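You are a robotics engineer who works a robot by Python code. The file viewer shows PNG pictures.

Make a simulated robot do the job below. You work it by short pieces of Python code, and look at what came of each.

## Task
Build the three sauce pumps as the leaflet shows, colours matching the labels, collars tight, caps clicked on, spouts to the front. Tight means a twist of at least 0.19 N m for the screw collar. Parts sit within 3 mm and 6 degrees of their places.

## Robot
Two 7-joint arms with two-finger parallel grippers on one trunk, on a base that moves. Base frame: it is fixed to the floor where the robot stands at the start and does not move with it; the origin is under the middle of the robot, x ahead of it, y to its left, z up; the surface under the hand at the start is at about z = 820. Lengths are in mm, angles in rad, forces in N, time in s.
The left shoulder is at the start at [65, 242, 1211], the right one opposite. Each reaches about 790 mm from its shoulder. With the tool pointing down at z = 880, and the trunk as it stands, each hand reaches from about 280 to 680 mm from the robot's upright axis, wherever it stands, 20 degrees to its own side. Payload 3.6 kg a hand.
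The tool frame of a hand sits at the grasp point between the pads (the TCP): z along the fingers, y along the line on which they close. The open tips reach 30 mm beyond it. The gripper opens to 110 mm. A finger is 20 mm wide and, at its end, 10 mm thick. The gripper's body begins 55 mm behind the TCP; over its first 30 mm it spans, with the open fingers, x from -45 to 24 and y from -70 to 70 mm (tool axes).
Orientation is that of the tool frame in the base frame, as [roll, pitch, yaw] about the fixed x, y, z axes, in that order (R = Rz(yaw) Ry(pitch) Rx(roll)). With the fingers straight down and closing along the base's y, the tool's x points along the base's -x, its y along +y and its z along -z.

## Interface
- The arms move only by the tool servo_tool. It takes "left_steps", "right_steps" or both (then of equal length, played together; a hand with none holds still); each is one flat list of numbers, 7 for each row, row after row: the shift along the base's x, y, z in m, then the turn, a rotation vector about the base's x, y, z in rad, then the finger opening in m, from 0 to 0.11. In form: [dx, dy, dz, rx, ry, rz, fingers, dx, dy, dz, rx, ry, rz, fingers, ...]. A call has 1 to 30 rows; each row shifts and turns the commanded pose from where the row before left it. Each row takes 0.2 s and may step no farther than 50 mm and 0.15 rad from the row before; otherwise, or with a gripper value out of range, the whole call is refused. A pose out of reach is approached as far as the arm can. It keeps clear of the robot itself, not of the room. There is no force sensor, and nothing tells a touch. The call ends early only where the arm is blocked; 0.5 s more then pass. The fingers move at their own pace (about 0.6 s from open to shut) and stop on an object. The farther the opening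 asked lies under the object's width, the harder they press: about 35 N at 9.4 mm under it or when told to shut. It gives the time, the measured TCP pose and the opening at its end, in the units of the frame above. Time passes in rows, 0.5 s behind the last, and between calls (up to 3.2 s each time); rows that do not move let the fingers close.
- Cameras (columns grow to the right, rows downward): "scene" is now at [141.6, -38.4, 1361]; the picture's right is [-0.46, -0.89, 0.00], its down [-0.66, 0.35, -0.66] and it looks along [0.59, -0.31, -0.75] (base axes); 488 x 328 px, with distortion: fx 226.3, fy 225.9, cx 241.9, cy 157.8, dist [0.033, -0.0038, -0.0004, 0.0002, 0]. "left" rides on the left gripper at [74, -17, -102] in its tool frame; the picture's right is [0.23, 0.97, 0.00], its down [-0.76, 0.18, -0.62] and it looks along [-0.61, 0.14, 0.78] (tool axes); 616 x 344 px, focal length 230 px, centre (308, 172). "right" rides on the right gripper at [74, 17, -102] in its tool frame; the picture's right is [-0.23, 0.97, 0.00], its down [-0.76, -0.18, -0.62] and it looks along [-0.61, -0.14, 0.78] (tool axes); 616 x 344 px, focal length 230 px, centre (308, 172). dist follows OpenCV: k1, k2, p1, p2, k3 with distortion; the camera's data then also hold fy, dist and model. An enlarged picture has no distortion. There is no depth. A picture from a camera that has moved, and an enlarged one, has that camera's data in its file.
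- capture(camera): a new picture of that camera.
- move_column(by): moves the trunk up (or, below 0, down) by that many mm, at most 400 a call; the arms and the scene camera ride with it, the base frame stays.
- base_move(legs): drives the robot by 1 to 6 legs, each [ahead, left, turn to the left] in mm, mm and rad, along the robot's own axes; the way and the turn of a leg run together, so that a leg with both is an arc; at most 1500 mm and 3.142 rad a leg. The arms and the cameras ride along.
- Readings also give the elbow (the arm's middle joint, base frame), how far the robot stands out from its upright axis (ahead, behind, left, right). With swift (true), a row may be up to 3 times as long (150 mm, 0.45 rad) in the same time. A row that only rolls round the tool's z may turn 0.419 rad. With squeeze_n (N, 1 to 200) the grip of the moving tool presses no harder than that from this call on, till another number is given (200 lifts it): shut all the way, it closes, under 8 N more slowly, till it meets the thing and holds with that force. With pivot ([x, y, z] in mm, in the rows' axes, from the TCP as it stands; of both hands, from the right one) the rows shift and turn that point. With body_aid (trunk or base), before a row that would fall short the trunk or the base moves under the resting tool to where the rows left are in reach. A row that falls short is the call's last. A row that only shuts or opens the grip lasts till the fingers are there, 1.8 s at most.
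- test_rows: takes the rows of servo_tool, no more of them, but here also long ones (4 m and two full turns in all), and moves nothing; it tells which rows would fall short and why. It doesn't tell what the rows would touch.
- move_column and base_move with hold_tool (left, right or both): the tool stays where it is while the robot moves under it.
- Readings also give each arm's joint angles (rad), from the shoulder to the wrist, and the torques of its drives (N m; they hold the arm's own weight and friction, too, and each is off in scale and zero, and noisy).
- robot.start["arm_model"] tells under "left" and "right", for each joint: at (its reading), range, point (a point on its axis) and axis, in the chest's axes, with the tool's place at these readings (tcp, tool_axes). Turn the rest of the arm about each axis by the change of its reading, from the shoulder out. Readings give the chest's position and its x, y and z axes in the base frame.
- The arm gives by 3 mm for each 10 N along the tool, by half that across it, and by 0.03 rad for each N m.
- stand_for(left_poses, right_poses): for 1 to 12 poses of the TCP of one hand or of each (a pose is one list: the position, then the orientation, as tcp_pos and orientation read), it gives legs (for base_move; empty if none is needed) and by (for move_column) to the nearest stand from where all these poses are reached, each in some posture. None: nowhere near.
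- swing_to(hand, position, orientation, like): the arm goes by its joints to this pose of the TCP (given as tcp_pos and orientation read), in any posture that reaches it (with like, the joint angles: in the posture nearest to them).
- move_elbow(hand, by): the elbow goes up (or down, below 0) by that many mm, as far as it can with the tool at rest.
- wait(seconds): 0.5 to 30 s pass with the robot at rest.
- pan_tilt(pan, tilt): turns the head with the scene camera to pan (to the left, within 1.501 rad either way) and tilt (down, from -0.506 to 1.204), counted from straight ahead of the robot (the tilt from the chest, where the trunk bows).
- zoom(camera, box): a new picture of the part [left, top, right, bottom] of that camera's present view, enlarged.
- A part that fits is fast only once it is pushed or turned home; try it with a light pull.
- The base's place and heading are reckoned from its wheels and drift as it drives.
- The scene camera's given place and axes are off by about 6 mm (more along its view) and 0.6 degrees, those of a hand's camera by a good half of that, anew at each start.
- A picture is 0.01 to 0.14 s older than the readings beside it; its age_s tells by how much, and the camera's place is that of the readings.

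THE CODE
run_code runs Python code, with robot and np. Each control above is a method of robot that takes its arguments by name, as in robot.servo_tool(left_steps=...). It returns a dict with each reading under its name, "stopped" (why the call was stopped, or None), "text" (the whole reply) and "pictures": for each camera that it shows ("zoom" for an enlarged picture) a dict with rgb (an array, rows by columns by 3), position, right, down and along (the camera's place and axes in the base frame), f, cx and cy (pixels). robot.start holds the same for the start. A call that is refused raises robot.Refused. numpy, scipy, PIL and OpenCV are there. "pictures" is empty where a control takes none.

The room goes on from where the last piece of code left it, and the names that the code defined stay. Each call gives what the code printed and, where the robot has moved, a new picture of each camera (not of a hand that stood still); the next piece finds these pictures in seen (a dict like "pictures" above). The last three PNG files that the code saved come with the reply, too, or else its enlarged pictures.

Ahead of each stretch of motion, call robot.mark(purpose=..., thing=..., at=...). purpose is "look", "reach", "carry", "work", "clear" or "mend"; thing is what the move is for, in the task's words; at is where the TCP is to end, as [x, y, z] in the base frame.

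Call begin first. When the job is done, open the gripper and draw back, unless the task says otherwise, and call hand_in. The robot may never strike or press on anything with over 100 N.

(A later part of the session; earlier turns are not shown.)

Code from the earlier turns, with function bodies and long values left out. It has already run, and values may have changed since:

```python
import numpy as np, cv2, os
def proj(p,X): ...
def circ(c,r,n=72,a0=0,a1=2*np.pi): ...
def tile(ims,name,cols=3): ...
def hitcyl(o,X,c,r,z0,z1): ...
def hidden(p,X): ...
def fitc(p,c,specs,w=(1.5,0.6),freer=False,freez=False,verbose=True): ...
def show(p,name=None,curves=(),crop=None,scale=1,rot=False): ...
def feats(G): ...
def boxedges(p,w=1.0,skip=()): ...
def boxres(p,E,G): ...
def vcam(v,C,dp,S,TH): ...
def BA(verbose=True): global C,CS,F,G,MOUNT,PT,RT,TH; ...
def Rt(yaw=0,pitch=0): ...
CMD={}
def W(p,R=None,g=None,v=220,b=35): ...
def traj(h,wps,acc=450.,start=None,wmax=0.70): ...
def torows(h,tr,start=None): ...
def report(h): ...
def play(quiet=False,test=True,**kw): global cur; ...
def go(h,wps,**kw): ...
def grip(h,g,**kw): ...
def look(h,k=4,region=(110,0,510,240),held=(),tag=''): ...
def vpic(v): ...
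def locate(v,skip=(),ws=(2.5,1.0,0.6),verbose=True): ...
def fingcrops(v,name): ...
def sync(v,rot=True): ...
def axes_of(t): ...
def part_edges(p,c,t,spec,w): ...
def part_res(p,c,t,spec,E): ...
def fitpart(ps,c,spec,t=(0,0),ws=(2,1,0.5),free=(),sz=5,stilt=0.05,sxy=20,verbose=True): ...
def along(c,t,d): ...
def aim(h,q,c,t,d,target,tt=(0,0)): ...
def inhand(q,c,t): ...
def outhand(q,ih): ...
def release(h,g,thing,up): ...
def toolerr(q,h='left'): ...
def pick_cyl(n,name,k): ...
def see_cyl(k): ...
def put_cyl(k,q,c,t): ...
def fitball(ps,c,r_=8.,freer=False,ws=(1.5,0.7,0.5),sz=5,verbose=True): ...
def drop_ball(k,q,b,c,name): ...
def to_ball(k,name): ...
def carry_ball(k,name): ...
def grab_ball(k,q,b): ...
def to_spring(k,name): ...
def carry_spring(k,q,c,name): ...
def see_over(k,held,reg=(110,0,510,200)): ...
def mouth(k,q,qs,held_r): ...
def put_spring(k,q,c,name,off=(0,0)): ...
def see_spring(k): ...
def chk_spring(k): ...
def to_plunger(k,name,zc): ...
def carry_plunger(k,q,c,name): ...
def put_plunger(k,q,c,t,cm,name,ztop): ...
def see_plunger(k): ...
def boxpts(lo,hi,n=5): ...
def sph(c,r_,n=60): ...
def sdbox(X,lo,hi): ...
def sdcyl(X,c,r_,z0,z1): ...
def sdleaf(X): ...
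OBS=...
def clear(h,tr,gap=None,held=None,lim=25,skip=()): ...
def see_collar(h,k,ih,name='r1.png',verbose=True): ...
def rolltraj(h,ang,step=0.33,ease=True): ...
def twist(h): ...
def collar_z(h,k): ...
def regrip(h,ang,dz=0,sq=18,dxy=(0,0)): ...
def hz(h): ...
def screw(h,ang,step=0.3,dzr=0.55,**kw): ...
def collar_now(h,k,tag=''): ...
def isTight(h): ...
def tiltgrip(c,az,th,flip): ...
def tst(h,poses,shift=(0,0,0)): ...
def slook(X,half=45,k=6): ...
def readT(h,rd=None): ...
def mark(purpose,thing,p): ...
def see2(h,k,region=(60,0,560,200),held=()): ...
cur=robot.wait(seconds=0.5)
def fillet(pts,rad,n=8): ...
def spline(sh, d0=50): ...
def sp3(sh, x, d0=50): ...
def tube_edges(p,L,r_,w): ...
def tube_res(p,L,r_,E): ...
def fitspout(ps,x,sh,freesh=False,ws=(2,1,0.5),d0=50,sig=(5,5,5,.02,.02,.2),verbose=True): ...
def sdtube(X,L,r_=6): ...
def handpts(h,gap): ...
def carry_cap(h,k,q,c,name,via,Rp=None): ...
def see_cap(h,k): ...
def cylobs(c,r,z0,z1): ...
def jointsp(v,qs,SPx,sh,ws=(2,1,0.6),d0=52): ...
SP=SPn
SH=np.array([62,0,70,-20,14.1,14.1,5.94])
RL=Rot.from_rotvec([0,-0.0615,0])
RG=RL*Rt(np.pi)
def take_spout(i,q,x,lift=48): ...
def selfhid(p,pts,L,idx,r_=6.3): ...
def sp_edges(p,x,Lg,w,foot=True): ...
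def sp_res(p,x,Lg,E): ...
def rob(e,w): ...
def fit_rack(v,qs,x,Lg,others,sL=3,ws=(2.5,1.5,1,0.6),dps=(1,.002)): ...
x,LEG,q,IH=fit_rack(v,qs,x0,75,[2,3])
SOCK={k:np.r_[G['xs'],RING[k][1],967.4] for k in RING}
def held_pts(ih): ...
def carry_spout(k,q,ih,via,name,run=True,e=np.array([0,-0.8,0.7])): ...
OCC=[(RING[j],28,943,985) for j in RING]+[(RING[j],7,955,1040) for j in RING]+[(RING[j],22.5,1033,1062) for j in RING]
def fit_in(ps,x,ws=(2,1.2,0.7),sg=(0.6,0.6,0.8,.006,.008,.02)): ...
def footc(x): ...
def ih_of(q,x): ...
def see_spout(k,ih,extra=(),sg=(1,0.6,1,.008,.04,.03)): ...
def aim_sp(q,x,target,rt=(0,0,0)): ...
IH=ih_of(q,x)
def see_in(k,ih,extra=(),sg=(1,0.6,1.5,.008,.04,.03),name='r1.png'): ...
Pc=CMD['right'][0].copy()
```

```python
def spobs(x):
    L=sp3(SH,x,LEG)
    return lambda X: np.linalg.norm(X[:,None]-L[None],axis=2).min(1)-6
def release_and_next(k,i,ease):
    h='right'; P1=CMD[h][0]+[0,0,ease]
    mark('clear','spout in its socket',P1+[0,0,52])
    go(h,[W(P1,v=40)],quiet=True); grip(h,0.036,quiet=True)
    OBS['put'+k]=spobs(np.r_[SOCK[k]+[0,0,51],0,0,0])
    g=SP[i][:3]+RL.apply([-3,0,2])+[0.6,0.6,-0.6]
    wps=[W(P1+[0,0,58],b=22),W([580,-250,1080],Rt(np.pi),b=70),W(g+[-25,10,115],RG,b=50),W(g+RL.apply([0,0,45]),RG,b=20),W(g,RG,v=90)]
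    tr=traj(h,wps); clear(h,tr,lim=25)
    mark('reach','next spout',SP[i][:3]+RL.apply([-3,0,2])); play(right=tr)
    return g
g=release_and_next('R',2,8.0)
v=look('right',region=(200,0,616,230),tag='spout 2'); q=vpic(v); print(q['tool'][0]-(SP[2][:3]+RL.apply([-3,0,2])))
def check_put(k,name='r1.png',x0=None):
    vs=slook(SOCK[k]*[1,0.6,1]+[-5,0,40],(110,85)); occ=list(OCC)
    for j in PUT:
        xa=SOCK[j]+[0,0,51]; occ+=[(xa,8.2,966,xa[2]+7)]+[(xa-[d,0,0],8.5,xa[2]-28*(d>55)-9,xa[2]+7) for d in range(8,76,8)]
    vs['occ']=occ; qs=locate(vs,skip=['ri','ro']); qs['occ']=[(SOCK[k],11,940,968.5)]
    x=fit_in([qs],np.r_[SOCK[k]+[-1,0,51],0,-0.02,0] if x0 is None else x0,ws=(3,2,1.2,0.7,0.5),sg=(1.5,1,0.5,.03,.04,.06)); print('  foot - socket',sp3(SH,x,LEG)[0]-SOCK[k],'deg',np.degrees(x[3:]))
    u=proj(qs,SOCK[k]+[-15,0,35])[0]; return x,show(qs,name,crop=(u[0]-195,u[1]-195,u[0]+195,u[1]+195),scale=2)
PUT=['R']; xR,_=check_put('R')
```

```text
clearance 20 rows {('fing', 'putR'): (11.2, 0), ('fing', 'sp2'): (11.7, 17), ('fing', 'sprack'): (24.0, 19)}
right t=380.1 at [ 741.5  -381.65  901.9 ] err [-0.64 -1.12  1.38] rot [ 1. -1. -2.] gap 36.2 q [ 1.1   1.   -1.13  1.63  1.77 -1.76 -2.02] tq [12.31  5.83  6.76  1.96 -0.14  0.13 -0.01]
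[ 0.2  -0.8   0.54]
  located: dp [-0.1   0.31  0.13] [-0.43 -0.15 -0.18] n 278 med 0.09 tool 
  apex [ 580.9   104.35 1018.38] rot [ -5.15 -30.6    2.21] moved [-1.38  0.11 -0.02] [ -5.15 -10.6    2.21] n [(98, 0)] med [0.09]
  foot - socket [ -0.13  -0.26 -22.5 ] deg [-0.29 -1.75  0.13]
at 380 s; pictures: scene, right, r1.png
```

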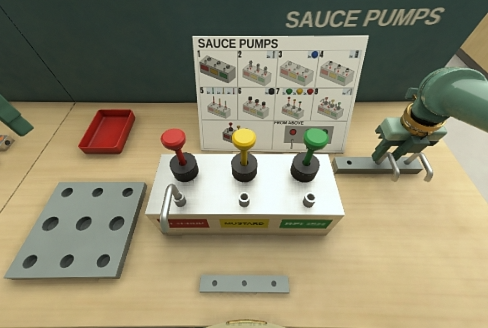

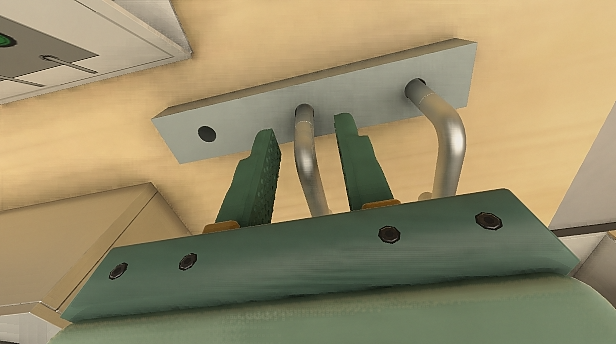

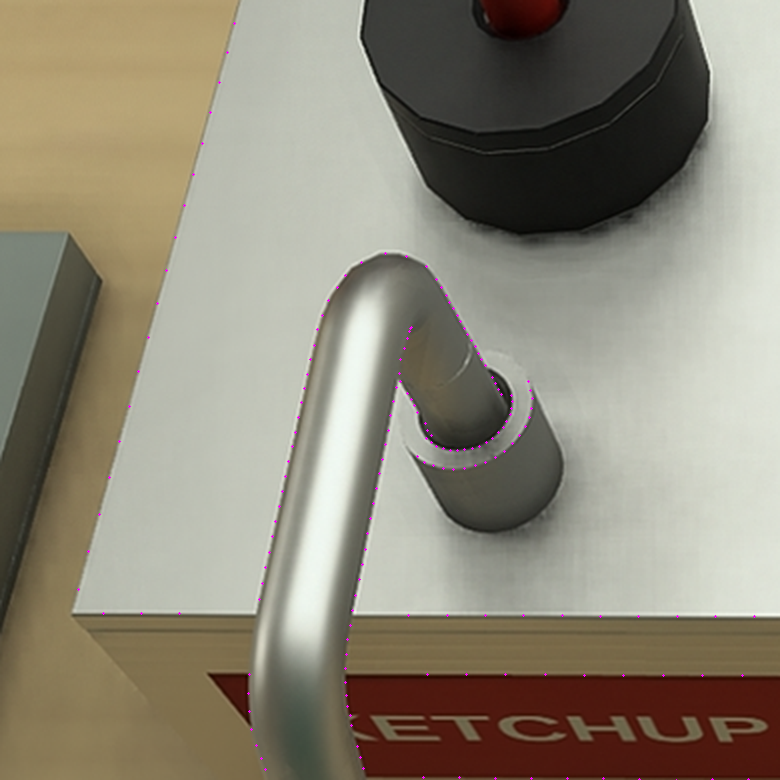

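```python
def pull_out(i,g,others):
    grip('right',0.0,squeeze_n=200); assert 8<cur['right_finger_gap']<14
    OBS.pop('sp%d'%i,None)
    mark('carry','spout out of the rack',SP[i][:3]+RL.apply([-3,0,50]))
    go('right',[W(g+RL.apply([0,0,28]),v=60,b=8),W(g+RL.apply([0,0,50]),Rt(np.pi),v=100)])
    v=look('right',region=(200,0,616,230),tag='spout held'); q=vpic(v)
    vs=slook([690,-300,930],(130,80)); vs['occ']=OCC; qs=locate(vs,skip=['ri','ro']); qs['occ']=[]
    x0=np.r_[q['tool'][0]+[3,0,-2.5],0,0,0]
    x,_,q,ih=fit_rack(v,qs,x0,LEG,others,sL=0.05,ws=(3.5,2.5,1.5,1,0.6))
    u=proj(qs,x0[:3]-[25,0,35])[0]; uq=proj(q,x0[:3]-[0,0,30])[0]
    tile([show(q,curves=[footc(x)],crop=(uq[0]-200,uq[1]-200,uq[0]+200,uq[1]+200),scale=2),show(qs,curves=[footc(x)],crop=(u[0]-200,u[1]-200,u[0]+200,u[1]+200),scale=2)],'r1.png')
    return v,q,qs,x,ih
v,q,qs,x,IH=pull_out(2,g,[3])
viaY=[W([690,-360,1030],b=60),W([578,-260,1078],b=70),W([578,-40,1078],b=20)]
carry_spout('Y',q,IH,viaY,'',run=False)
```

```text
right t=380.7 at [ 741.86 -381.72  902.3 ] err [-0.29 -1.19  1.78] rot [ 1.  1. -2.] gap 11.3 q [ 1.1   1.   -1.13  1.63  1.77 -1.77 -2.02] tq [12.82  4.65  7.02  1.5  -0.06  0.03 -0.05]
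right t=382.1 at [ 738.21 -380.56  952.7 ] err [-0.86 -0.03  2.28] rot [ 2. -0. -2.] gap 11.2 q [ 1.23  1.01 -1.15  1.64  1.98 -1.96 -1.92] tq [13.45  3.64  6.87  1.01 -0.01 -0.04 -0.06]
  located: dp [-0.09  0.23  0.19] [-0.18 -0.03  0.2 ] n 262 med 0.06 tool 
apex [ 742.2  -381.8   949.16] rot [  9.27   5.07 -10.95] leg 73.50999551533886 sd [0.37 0.2  0.21] [2.65 5.71 4.39] 0.04945181513931428 dp [-0.13 -0.21  0.04] [ 0.23  0.18 -0.28] n [(33, 21), (79, 21)]
in hand: apex [3.07 0.22 3.07] foot [ 2.71 -0.32 76.58] rot [ 7.35  4.91 -8.08]
  clearance 14 rows {('held', 'sprack'): (35.0, 0), ('held', 'sockG'): (33.8, 8), ('held', 'sockY'): (8.7, 13), ('held', 'box'): (33.7, 13)}
every row is in reach
at 382 s; pictures: scene, right, r1.png
```

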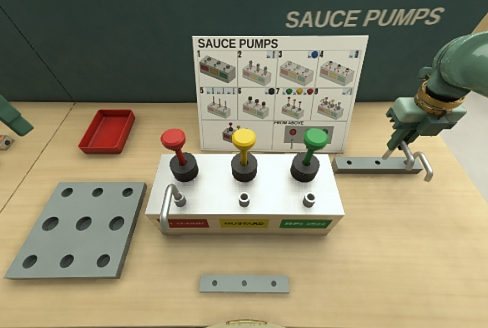

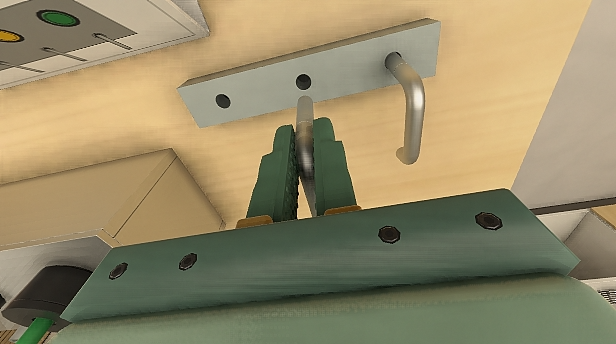

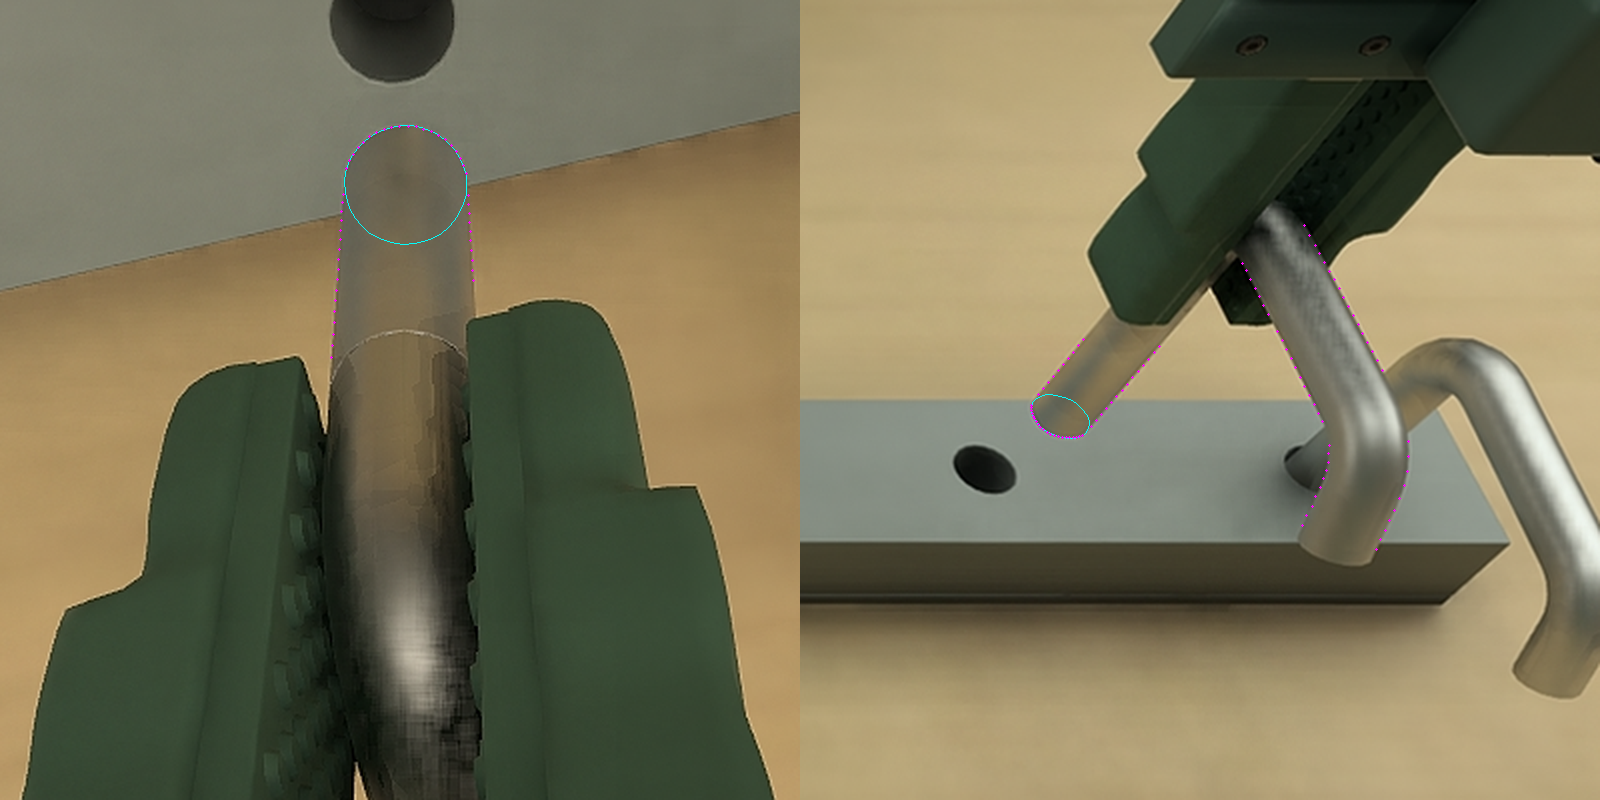

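```python
carry_spout('Y',q,IH,viaY,'second spout to the mustard socket',e=np.array([-0.5,-0.8,1.5]))
def putocc():
    o=[]
    for j in PUT:
        xa=SOCK[j]+[-1,0,51]; o+=[(xa,8.2,966,xa[2]+7)]+[(xa-[d,0,0],8.5,xa[2]-28*(d>55)-9,xa[2]+7) for d in range(8,76,8)]
    return o
v,q,qs,x=see_spout('Y',IH,extra=putocc(),sg=(0.6,0.6,0.6,.008,.04,.03))
```

```text
clearance 14 rows {('held', 'sprack'): (35.0, 0), ('held', 'sockG'): (33.7, 8), ('held', 'sockY'): (7.9, 13), ('held', 'box'): (32.9, 13)}
right t=385.3 at [ 580.74  -20.47 1054.3 ] err [-0.34 -0.19  1.82] rot [ 2. -0. -2.] gap 11.2 q [ 1.71  0.23 -1.47  2.03  2.31 -2.03 -0.65] tq [12.83  0.76  6.82 -0.1  -0.06  0.05 -0.02]
  located: dp [-0.86  0.29 -0.32] [-0.4  -0.8   0.14] n 106 med 0.75 tool [ 579.79  -21.11 1054.31]
  located: dp [-0.06  0.27  0.21] [-0.51 -0.25 -0.03] n 320 med 0.08 tool 
  tool err [-1.28 -0.82  1.83] [ 1.28 -0.53 -2.31] foot-socket by hand model [-0.74  0.07 10.34]
  apex [ 582.78  -21.26 1051.21] rot [  6.93   3.29 -12.03] moved [-0.08  0.07 -0.04] [-1.7  -1.09 -1.65] n [(28, 21), (52, 0)] med [0.11, 0.21]
  foot - socket [-0.74  0.02 10.3 ]
  in hand [2.98 0.15 3.11] [ 5.65  3.82 -9.73]
at 385 s; pictures: scene, right, r1.png
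```

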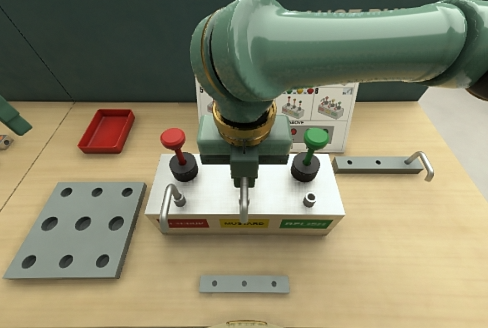

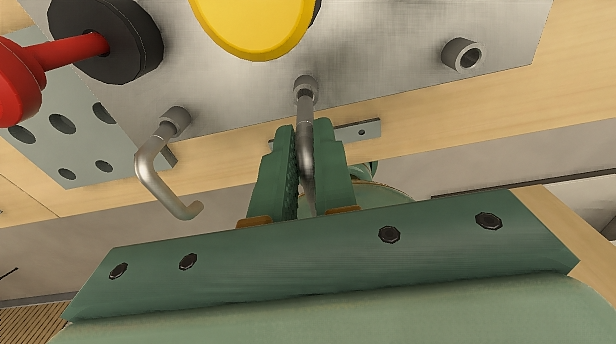

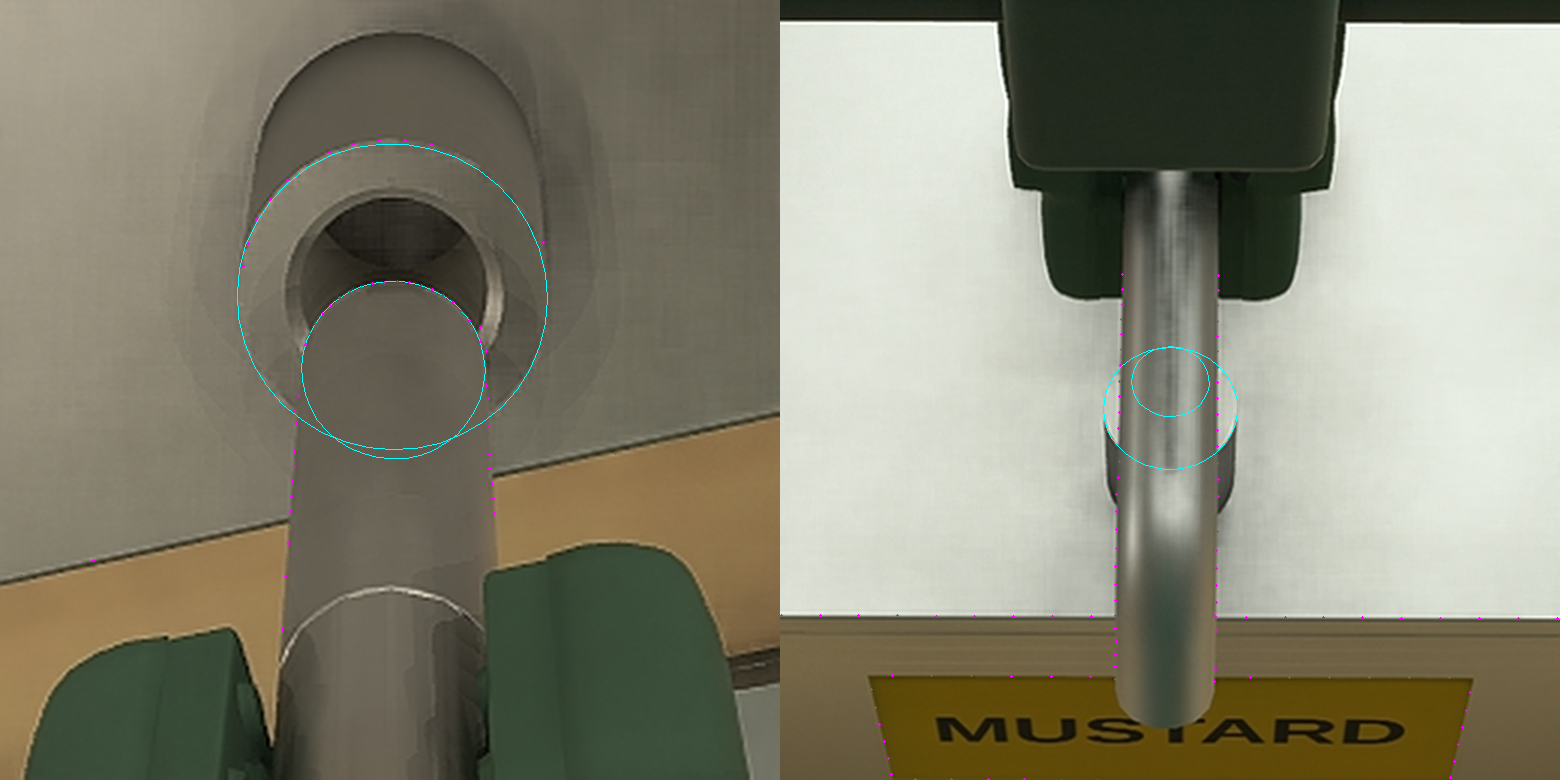

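```python
uq=proj(q,SOCK['Y'])[0]; off=np.array([0.27,0,0])
cv=[circ(SOCK['Y']+off,10.5,60),circ(SOCK['Y']+off,7.3,60)]
ims=[show({**q,'dots':[]},curves=cv+[circ(SOCK['Y']+off-[0,0,d],6.4,60)],crop=(uq[0]-60,uq[1]-70,uq[0]+60,uq[1]+30),scale=5) for d in (20,22.5,25)]
ims=[np.clip((im/255.)**0.6*255,0,255).astype(np.uint8) for im in ims]
tile(ims,'r2.png')
IH=ih_of(q,x)
P,R=aim_sp(q,x,SOCK['Y']+[0.1,0,2.5]); print(P-CMD['right'][0])
mark('carry','second spout into the mustard socket',SOCK['Y']+[-3,0,54])
go('right',[W(P,R,v=25)])
v,q,qs,x=see_spout('Y',IH,extra=putocc(),sg=(0.4,0.4,0.4,.008,.02,.03))
```

```text
[ 0.59  0.48 -7.81]
right t=386.1 at [ 581.72  -19.72 1047.7 ] err [0.06 0.09 3.03] rot [-2.  4. -6.] gap 11.2 q [ 1.7   0.22 -1.48  2.02  2.29 -2.04 -0.66] tq [12.64 -0.37  7.01 -0.49 -0.04  0.04 -0.05]
  located: dp [-0.23 -0.23 -0.96] [-0.06 -0.97 -0.37] n 91 med 0.67 tool [ 581.62  -20.35 1046.36]
  located: dp [-0.13  0.22  0.19] [-0.37 -0.06 -0.01] n 308 med 0.08 tool 
  tool err [-0.05 -0.54  1.68] [-0.62  3.21 -6.11] foot-socket by hand model [1.04 0.13 2.34]
  apex [ 584.68  -20.48 1043.21] rot [-6.82 -9.26 -3.49] moved [ 0.08  0.02 -0.04] [ -4.91 -13.01   0.33] n [(26, 15), (51, 0)] med [0.3, 0.27]
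  foot - socket [ 2.08 -0.22  2.3 ]
  in hand [3.07 0.13 3.14] [ 0.69 -9.17 -9.45]
at 386 s; pictures: scene, right, r2.png, r1.png
```

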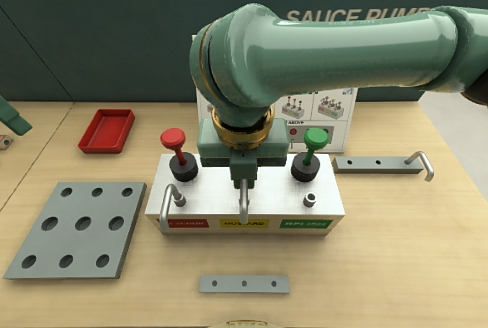

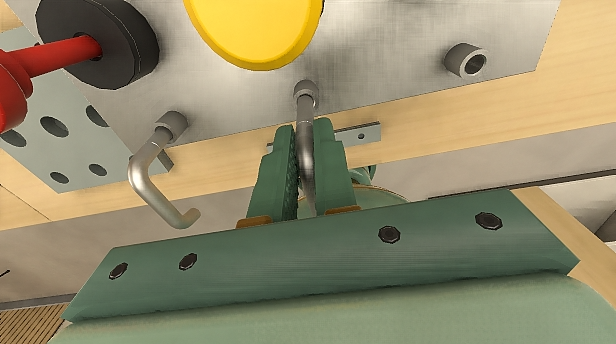

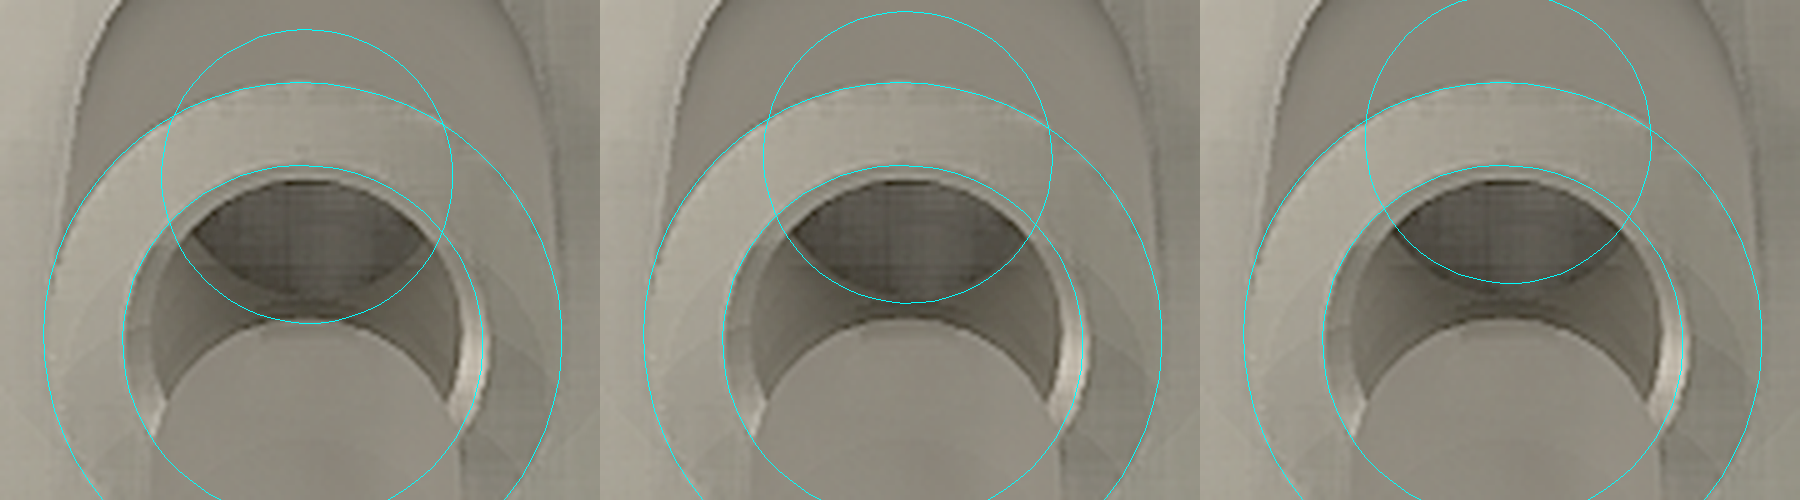

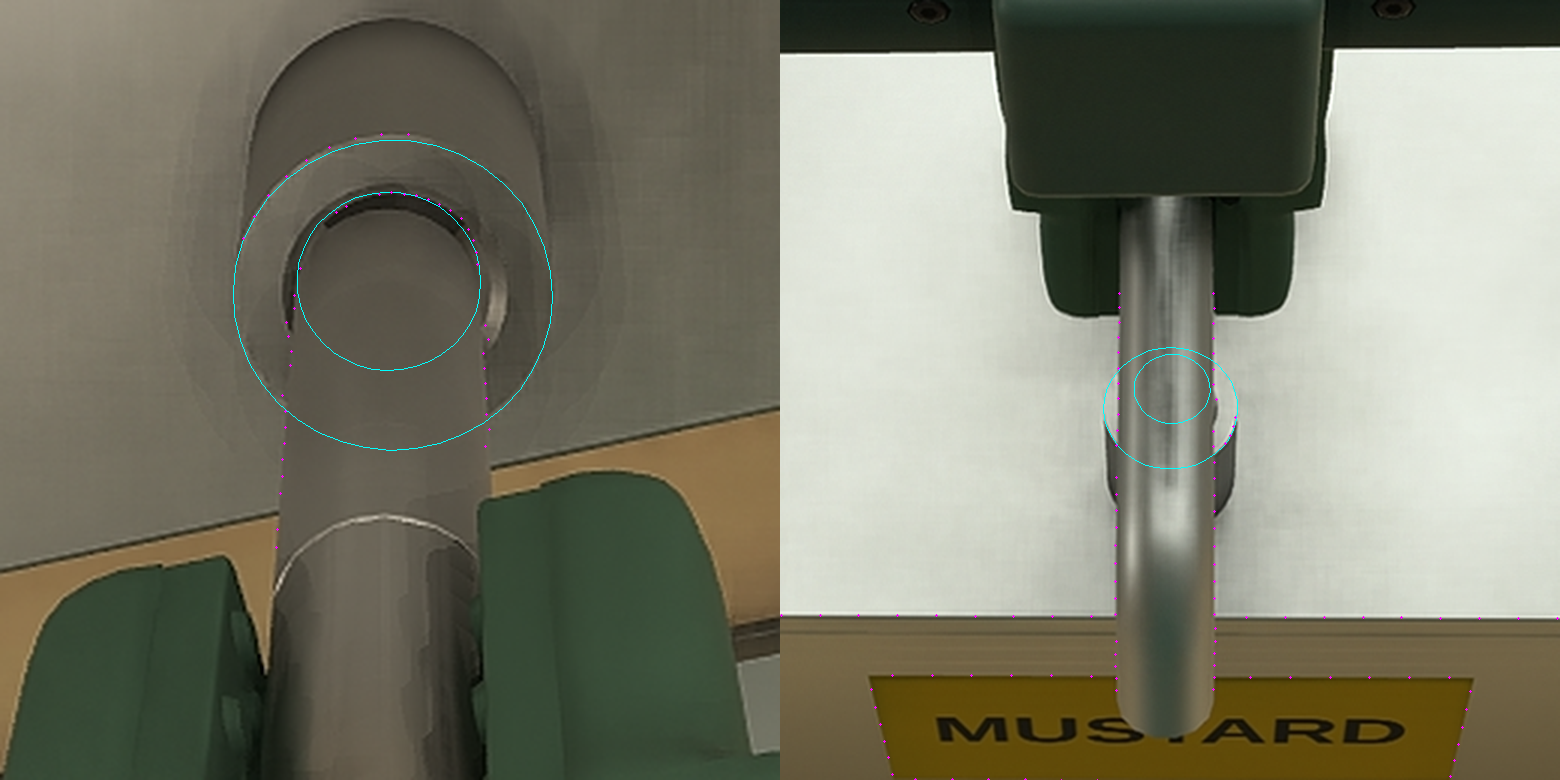

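```python
Pc=CMD['right'][0].copy()
go('right',[W(Pc+[-0.7,-0.1,-1.2],v=10,b=0.6),W(Pc+[-0.7,-0.1,-11.5],v=18)])
v,q,qs,x=see_in('Y',IH,extra=putocc(),sg=(0.4,0.4,0.6,.008,.01,.03))
```

```text
right t=387.2 at [ 580.55  -19.79 1035.5 ] err [-0.41  0.12  2.33] rot [-4.  4. -6.] gap 11.2 q [ 1.67  0.22 -1.5   2.02  2.25 -2.03 -0.67] tq [12.9   0.87  7.03  0.01 -0.04  0.03 -0.07]
  located: dp [-0.11  0.25 -0.88] [ 0.4  -1.05 -0.08] n 88 med 0.46 tool [ 580.69  -20.29 1034.49]
  located: dp [-0.12  0.23  0.22] [-0.35 -0.11  0.03] n 307 med 0.09 tool 
  tool err [-0.27 -0.38  1.31] [-2.01  2.43 -4.96] foot-socket by hand model [ 0.18  0.08 -9.53]
  apex [ 583.76  -20.48 1031.49] rot [-4.23  0.57 -0.92] moved [ 0.07 -0.03  0.11] [-0.94 -2.39  1.74] n [(21, 0), (47, 0)] med [0.24, 0.26]
  foot - socket [ 0.43 -0.02 -9.42]
  in hand [3.06 0.18 3.  ] [ 4.7   1.42 -8.  ]
at 387 s; pictures: scene, right, r1.png
```

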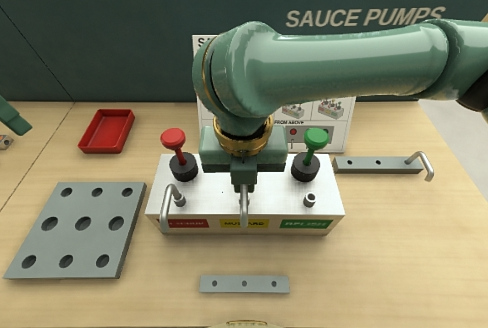

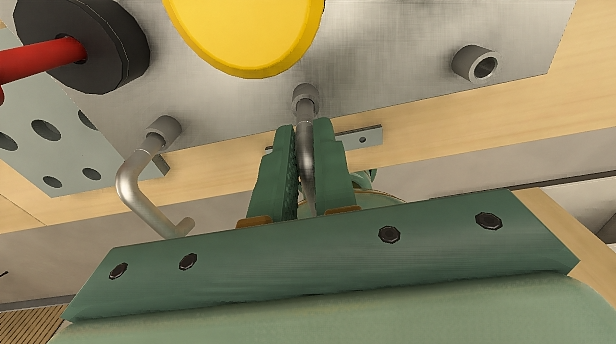

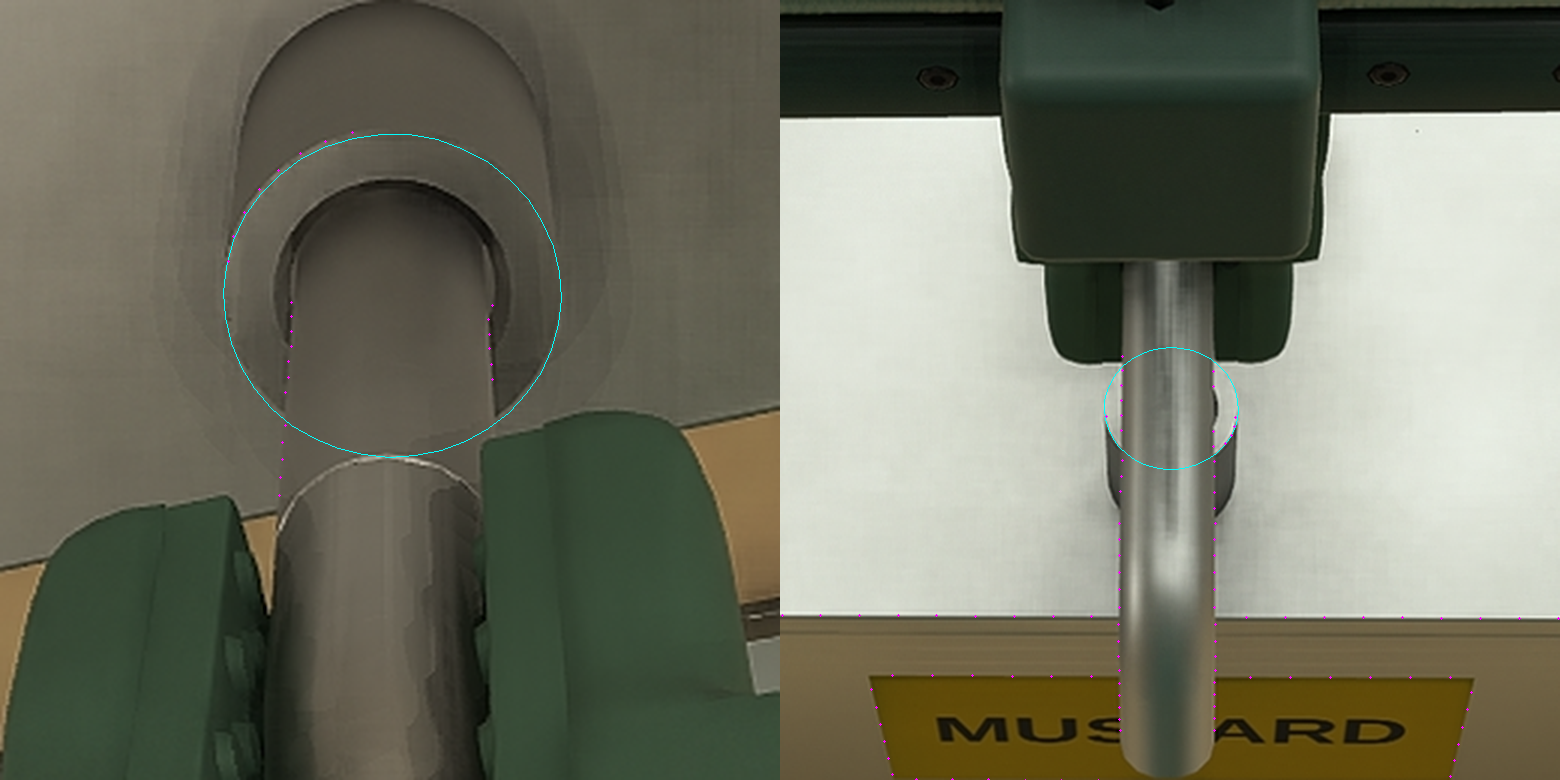

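```python
Pc=CMD['right'][0].copy()
mark('work','push the second spout home',SOCK['Y']+[-3,0,54])
go('right',[W(Pc+[0,0,-18.5],v=22)])
v,q,qs,x=see_in('Y',IH,extra=putocc(),sg=(0.4,0.4,0.6,.008,.01,.03))
```

```text
right t=388.5 at [ 578.65  -20.93 1021.4 ] err [-2.32 -1.02  6.73] rot [-4. -6.  0.] gap 11.2 q [ 1.61  0.22 -1.5   2.03  2.2  -2.05 -0.66] tq [10.57 -0.38  3.51  0.09 -0.3   0.17  0.05]
  located: dp [-0.09  0.63 -1.07] [ 0.57 -1.08  0.49] n 88 med 0.36 tool [ 579.77  -20.66 1020.5 ]
  located: dp [-0.1   0.21  0.16] [-0.42 -0.14  0.  ] n 313 med 0.09 tool 
  tool err [-1.2  -0.75  5.83] [-1.6  -6.07  0.91] foot-socket by hand model [ -0.09  -0.24 -23.49]
  apex [ 582.76  -20.77 1017.3 ] rot [-3.84 -5.65  4.6 ] moved [-0.03  0.02 -0.12] [-0.95 -0.1   1.39] n [(8, 0), (44, 0)] med [0.09, 0.29]
  foot - socket [ -0.11  -0.29 -23.61]
  in hand [2.96 0.13 3.23] [ 4.7   3.72 -8.33]
at 389 s; pictures: scene, right, r1.png
```

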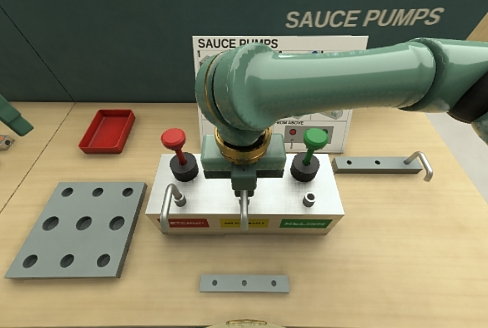

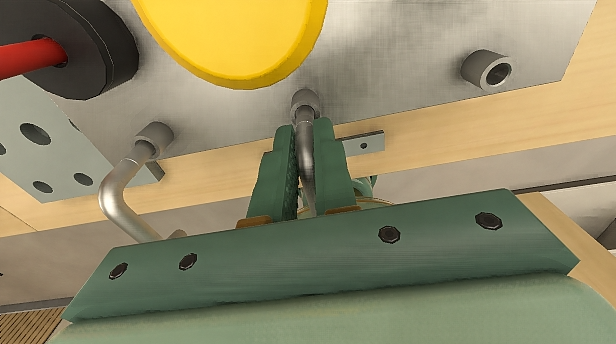

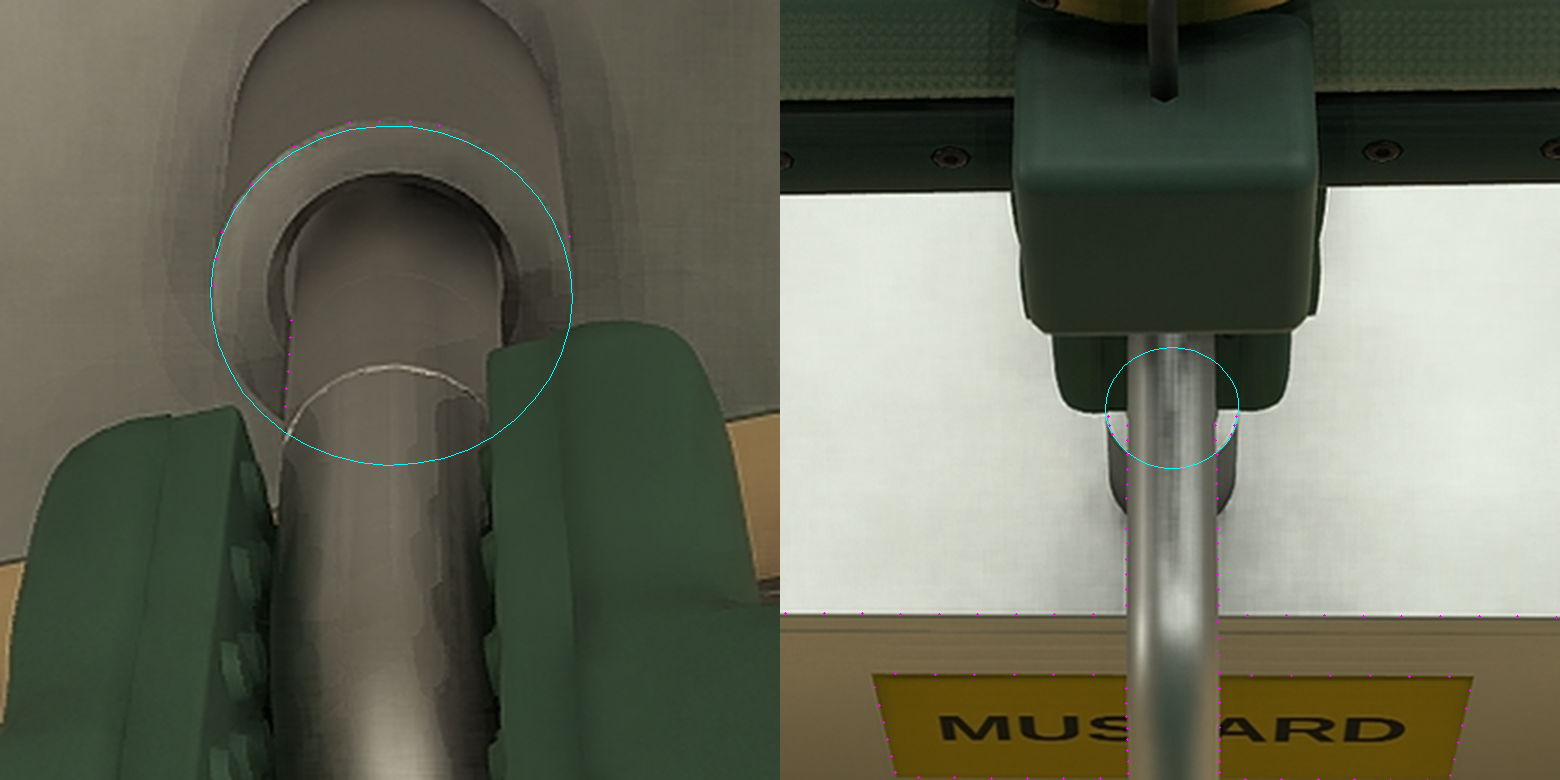

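```python
g=release_and_next('Y',3,3.5)
v=look('right',region=(200,0,616,230),tag='spout 3'); q=vpic(v); print(q['tool'][0]-(SP[3][:3]+RL.apply([-3,0,2])))
PUT=['R','Y']; xY,_=check_put('Y')
```

```text
clearance 19 rows {('fing', 'putY'): (11.3, 0), ('fing', 'sp3'): (11.9, 18), ('fing', 'sprack'): (23.9, 18)}
right t=393.8 at [ 742.64 -456.76  902.8 ] err [ 0.58 -1.18  2.33] rot [ 1. -2. -1.] gap 35.9 q [ 1.1   1.1  -1.12  1.51  1.81 -1.69 -2.26] tq [11.8   7.02  6.85  1.62 -0.08  0.13 -0.04]
[ 1.5  -1.06  1.27]
  located: dp [-0.07  0.24  0.2 ] [-0.35 -0.14  0.02] n 331 med 0.07 tool 
  apex [ 581.97  -20.73 1018.46] rot [-12.59  -2.65   2.42] moved [-0.32  0.04  0.06] [-12.59  17.35   2.42] n [(78, 0)] med [0.12]
  foot - socket [ -1.12  -0.89 -22.45] deg [-0.72 -0.15  0.14]
at 394 s; pictures: scene, right, r1.png
```

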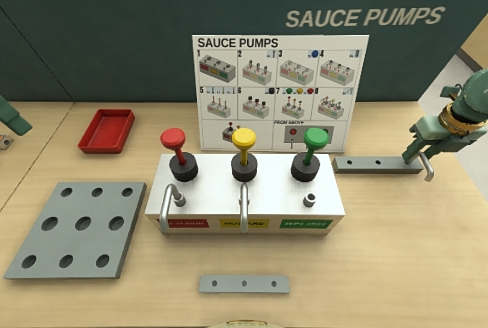

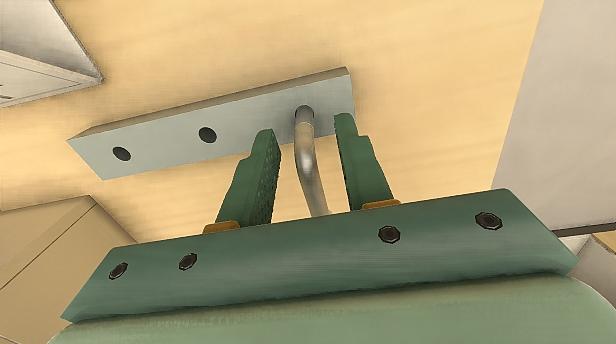

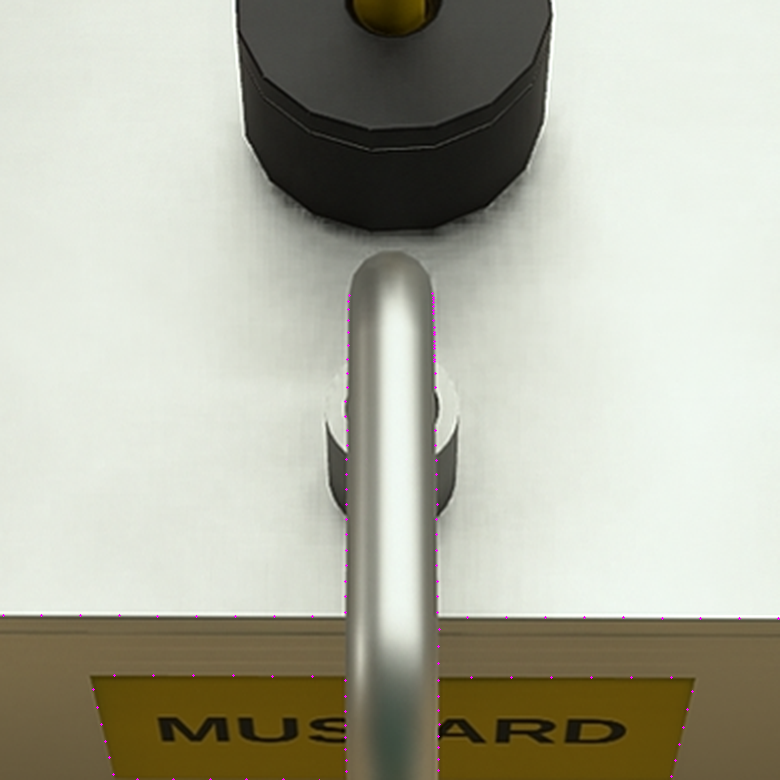

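```python
v,q,qs,x,IH=pull_out(3,g,[])
viaG2=[W([690,-420,1025],b=60),W([580,-290,1076],b=70),W([579,-165,1076],b=20)]
carry_spout('G',q,IH,viaG2,'',run=False,e=np.array([-0.8,-0.8,1.5]))
```

```text
right t=394.4 at [ 741.13 -456.53  901.9 ] err [-0.93 -0.95  1.43] rot [ 1. -2. -1.] gap 11.4 q [ 1.1   1.1  -1.12  1.51  1.81 -1.69 -2.26] tq [13.22  5.68  7.29  0.88 -0.04  0.1  -0.01]
right t=395.9 at [ 737.61 -457.71  952.5 ] err [-1.38 -2.13  2.13] rot [-2. -2. -1.] gap 11.3 q [ 1.22  1.11 -1.13  1.52  1.98 -1.92 -2.15] tq [11.93  5.03  6.98  1.2  -0.08  0.11 -0.05]
  located: dp [-0.1   0.12  0.17] [-0.08  0.    0.01] n 217 med 0.08 tool 
apex [ 741.55 -457.35  949.42] rot [ 12.94   3.71 -13.84] leg 73.51645366942168 sd [0.54 0.55 0.55] [3.31 5.87 5.15] 0.04967776239514446 dp [ 0.35  0.61 -0.46] [ 0.23 -0.13  0.13] n [(32, 21), (88, 18)]
in hand: apex [2.87 0.27 2.53] foot [ 2.45 -0.69 76.04] rot [ 12.99   5.8  -12.96]
  clearance 13 rows {('held', 'sprack'): (34.4, 0), ('held', 'sockG'): (7.9, 12), ('held', 'box'): (32.9, 12)}
every row is in reach
at 396 s; pictures: scene, right, r1.png
```

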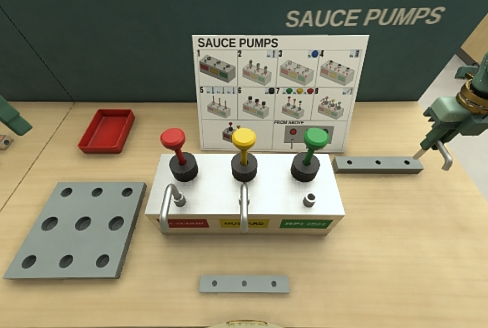

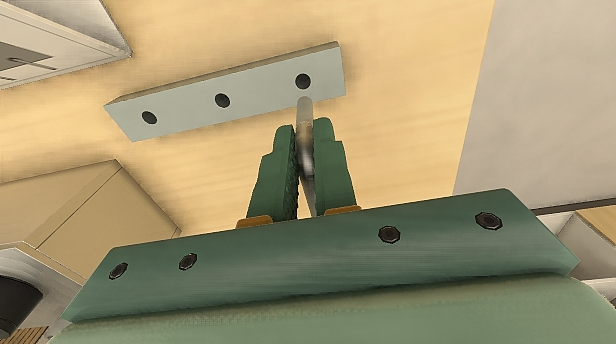

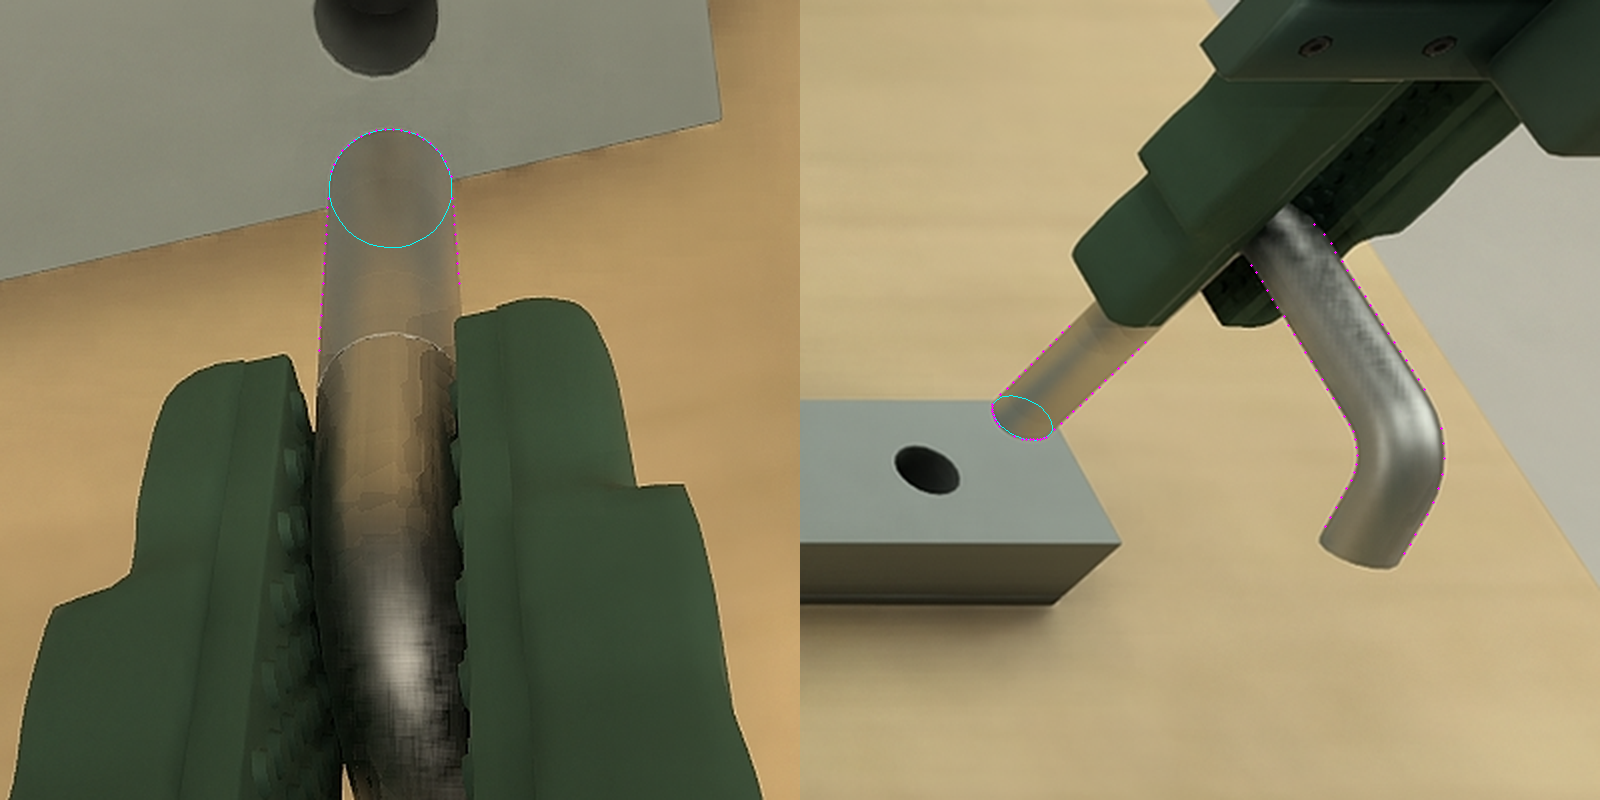

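```python
carry_spout('G',q,IH,viaG2,'third spout to the relish socket',e=np.array([-0.8,-0.8,1.5]))
v,q,qs,x=see_spout('G',IH,extra=putocc(),sg=(0.8,0.6,0.8,.008,.04,.03))
```

```text
clearance 13 rows {('held', 'sprack'): (34.4, 0), ('held', 'sockG'): (7.9, 12), ('held', 'box'): (32.9, 12)}
right t=398.7 at [ 581.62 -146.82 1055.1 ] err [-0.02 -1.16  3.16] rot [-2. -2. -1.] gap 11.3 q [ 1.65  0.65 -1.4   2.3   2.36 -2.11 -0.77] tq [12.1   0.54  6.38 -0.33 -0.04  0.05 -0.09]
  located: dp [-1.03  0.92 -0.86] [ 0.11 -0.16 -0.72] n 78 med 0.45 tool [ 580.75 -146.68 1053.88]
  located: dp [-0.13  0.25  0.18] [-0.29 -0.17 -0.1 ] n 256 med 0.09 tool 
  tool err [-0.88 -1.03  1.95] [-0.78 -2.65 -1.89] foot-socket by hand model [ 0.12 -0.29 10.45]
  apex [ 583.78 -147.02 1051.44] rot [ 10.42   4.58 -17.06] moved [ 0.15 -0.06  0.08] [-1.81  1.45 -2.23] n [(31, 22), (78, 21)] med [0.14, 0.12]
  foot - socket [ 0.16 -0.48 10.53]
  in hand [3.02 0.33 2.45] [ 11.18   7.24 -15.19]
at 399 s; pictures: scene, right, r1.png
```

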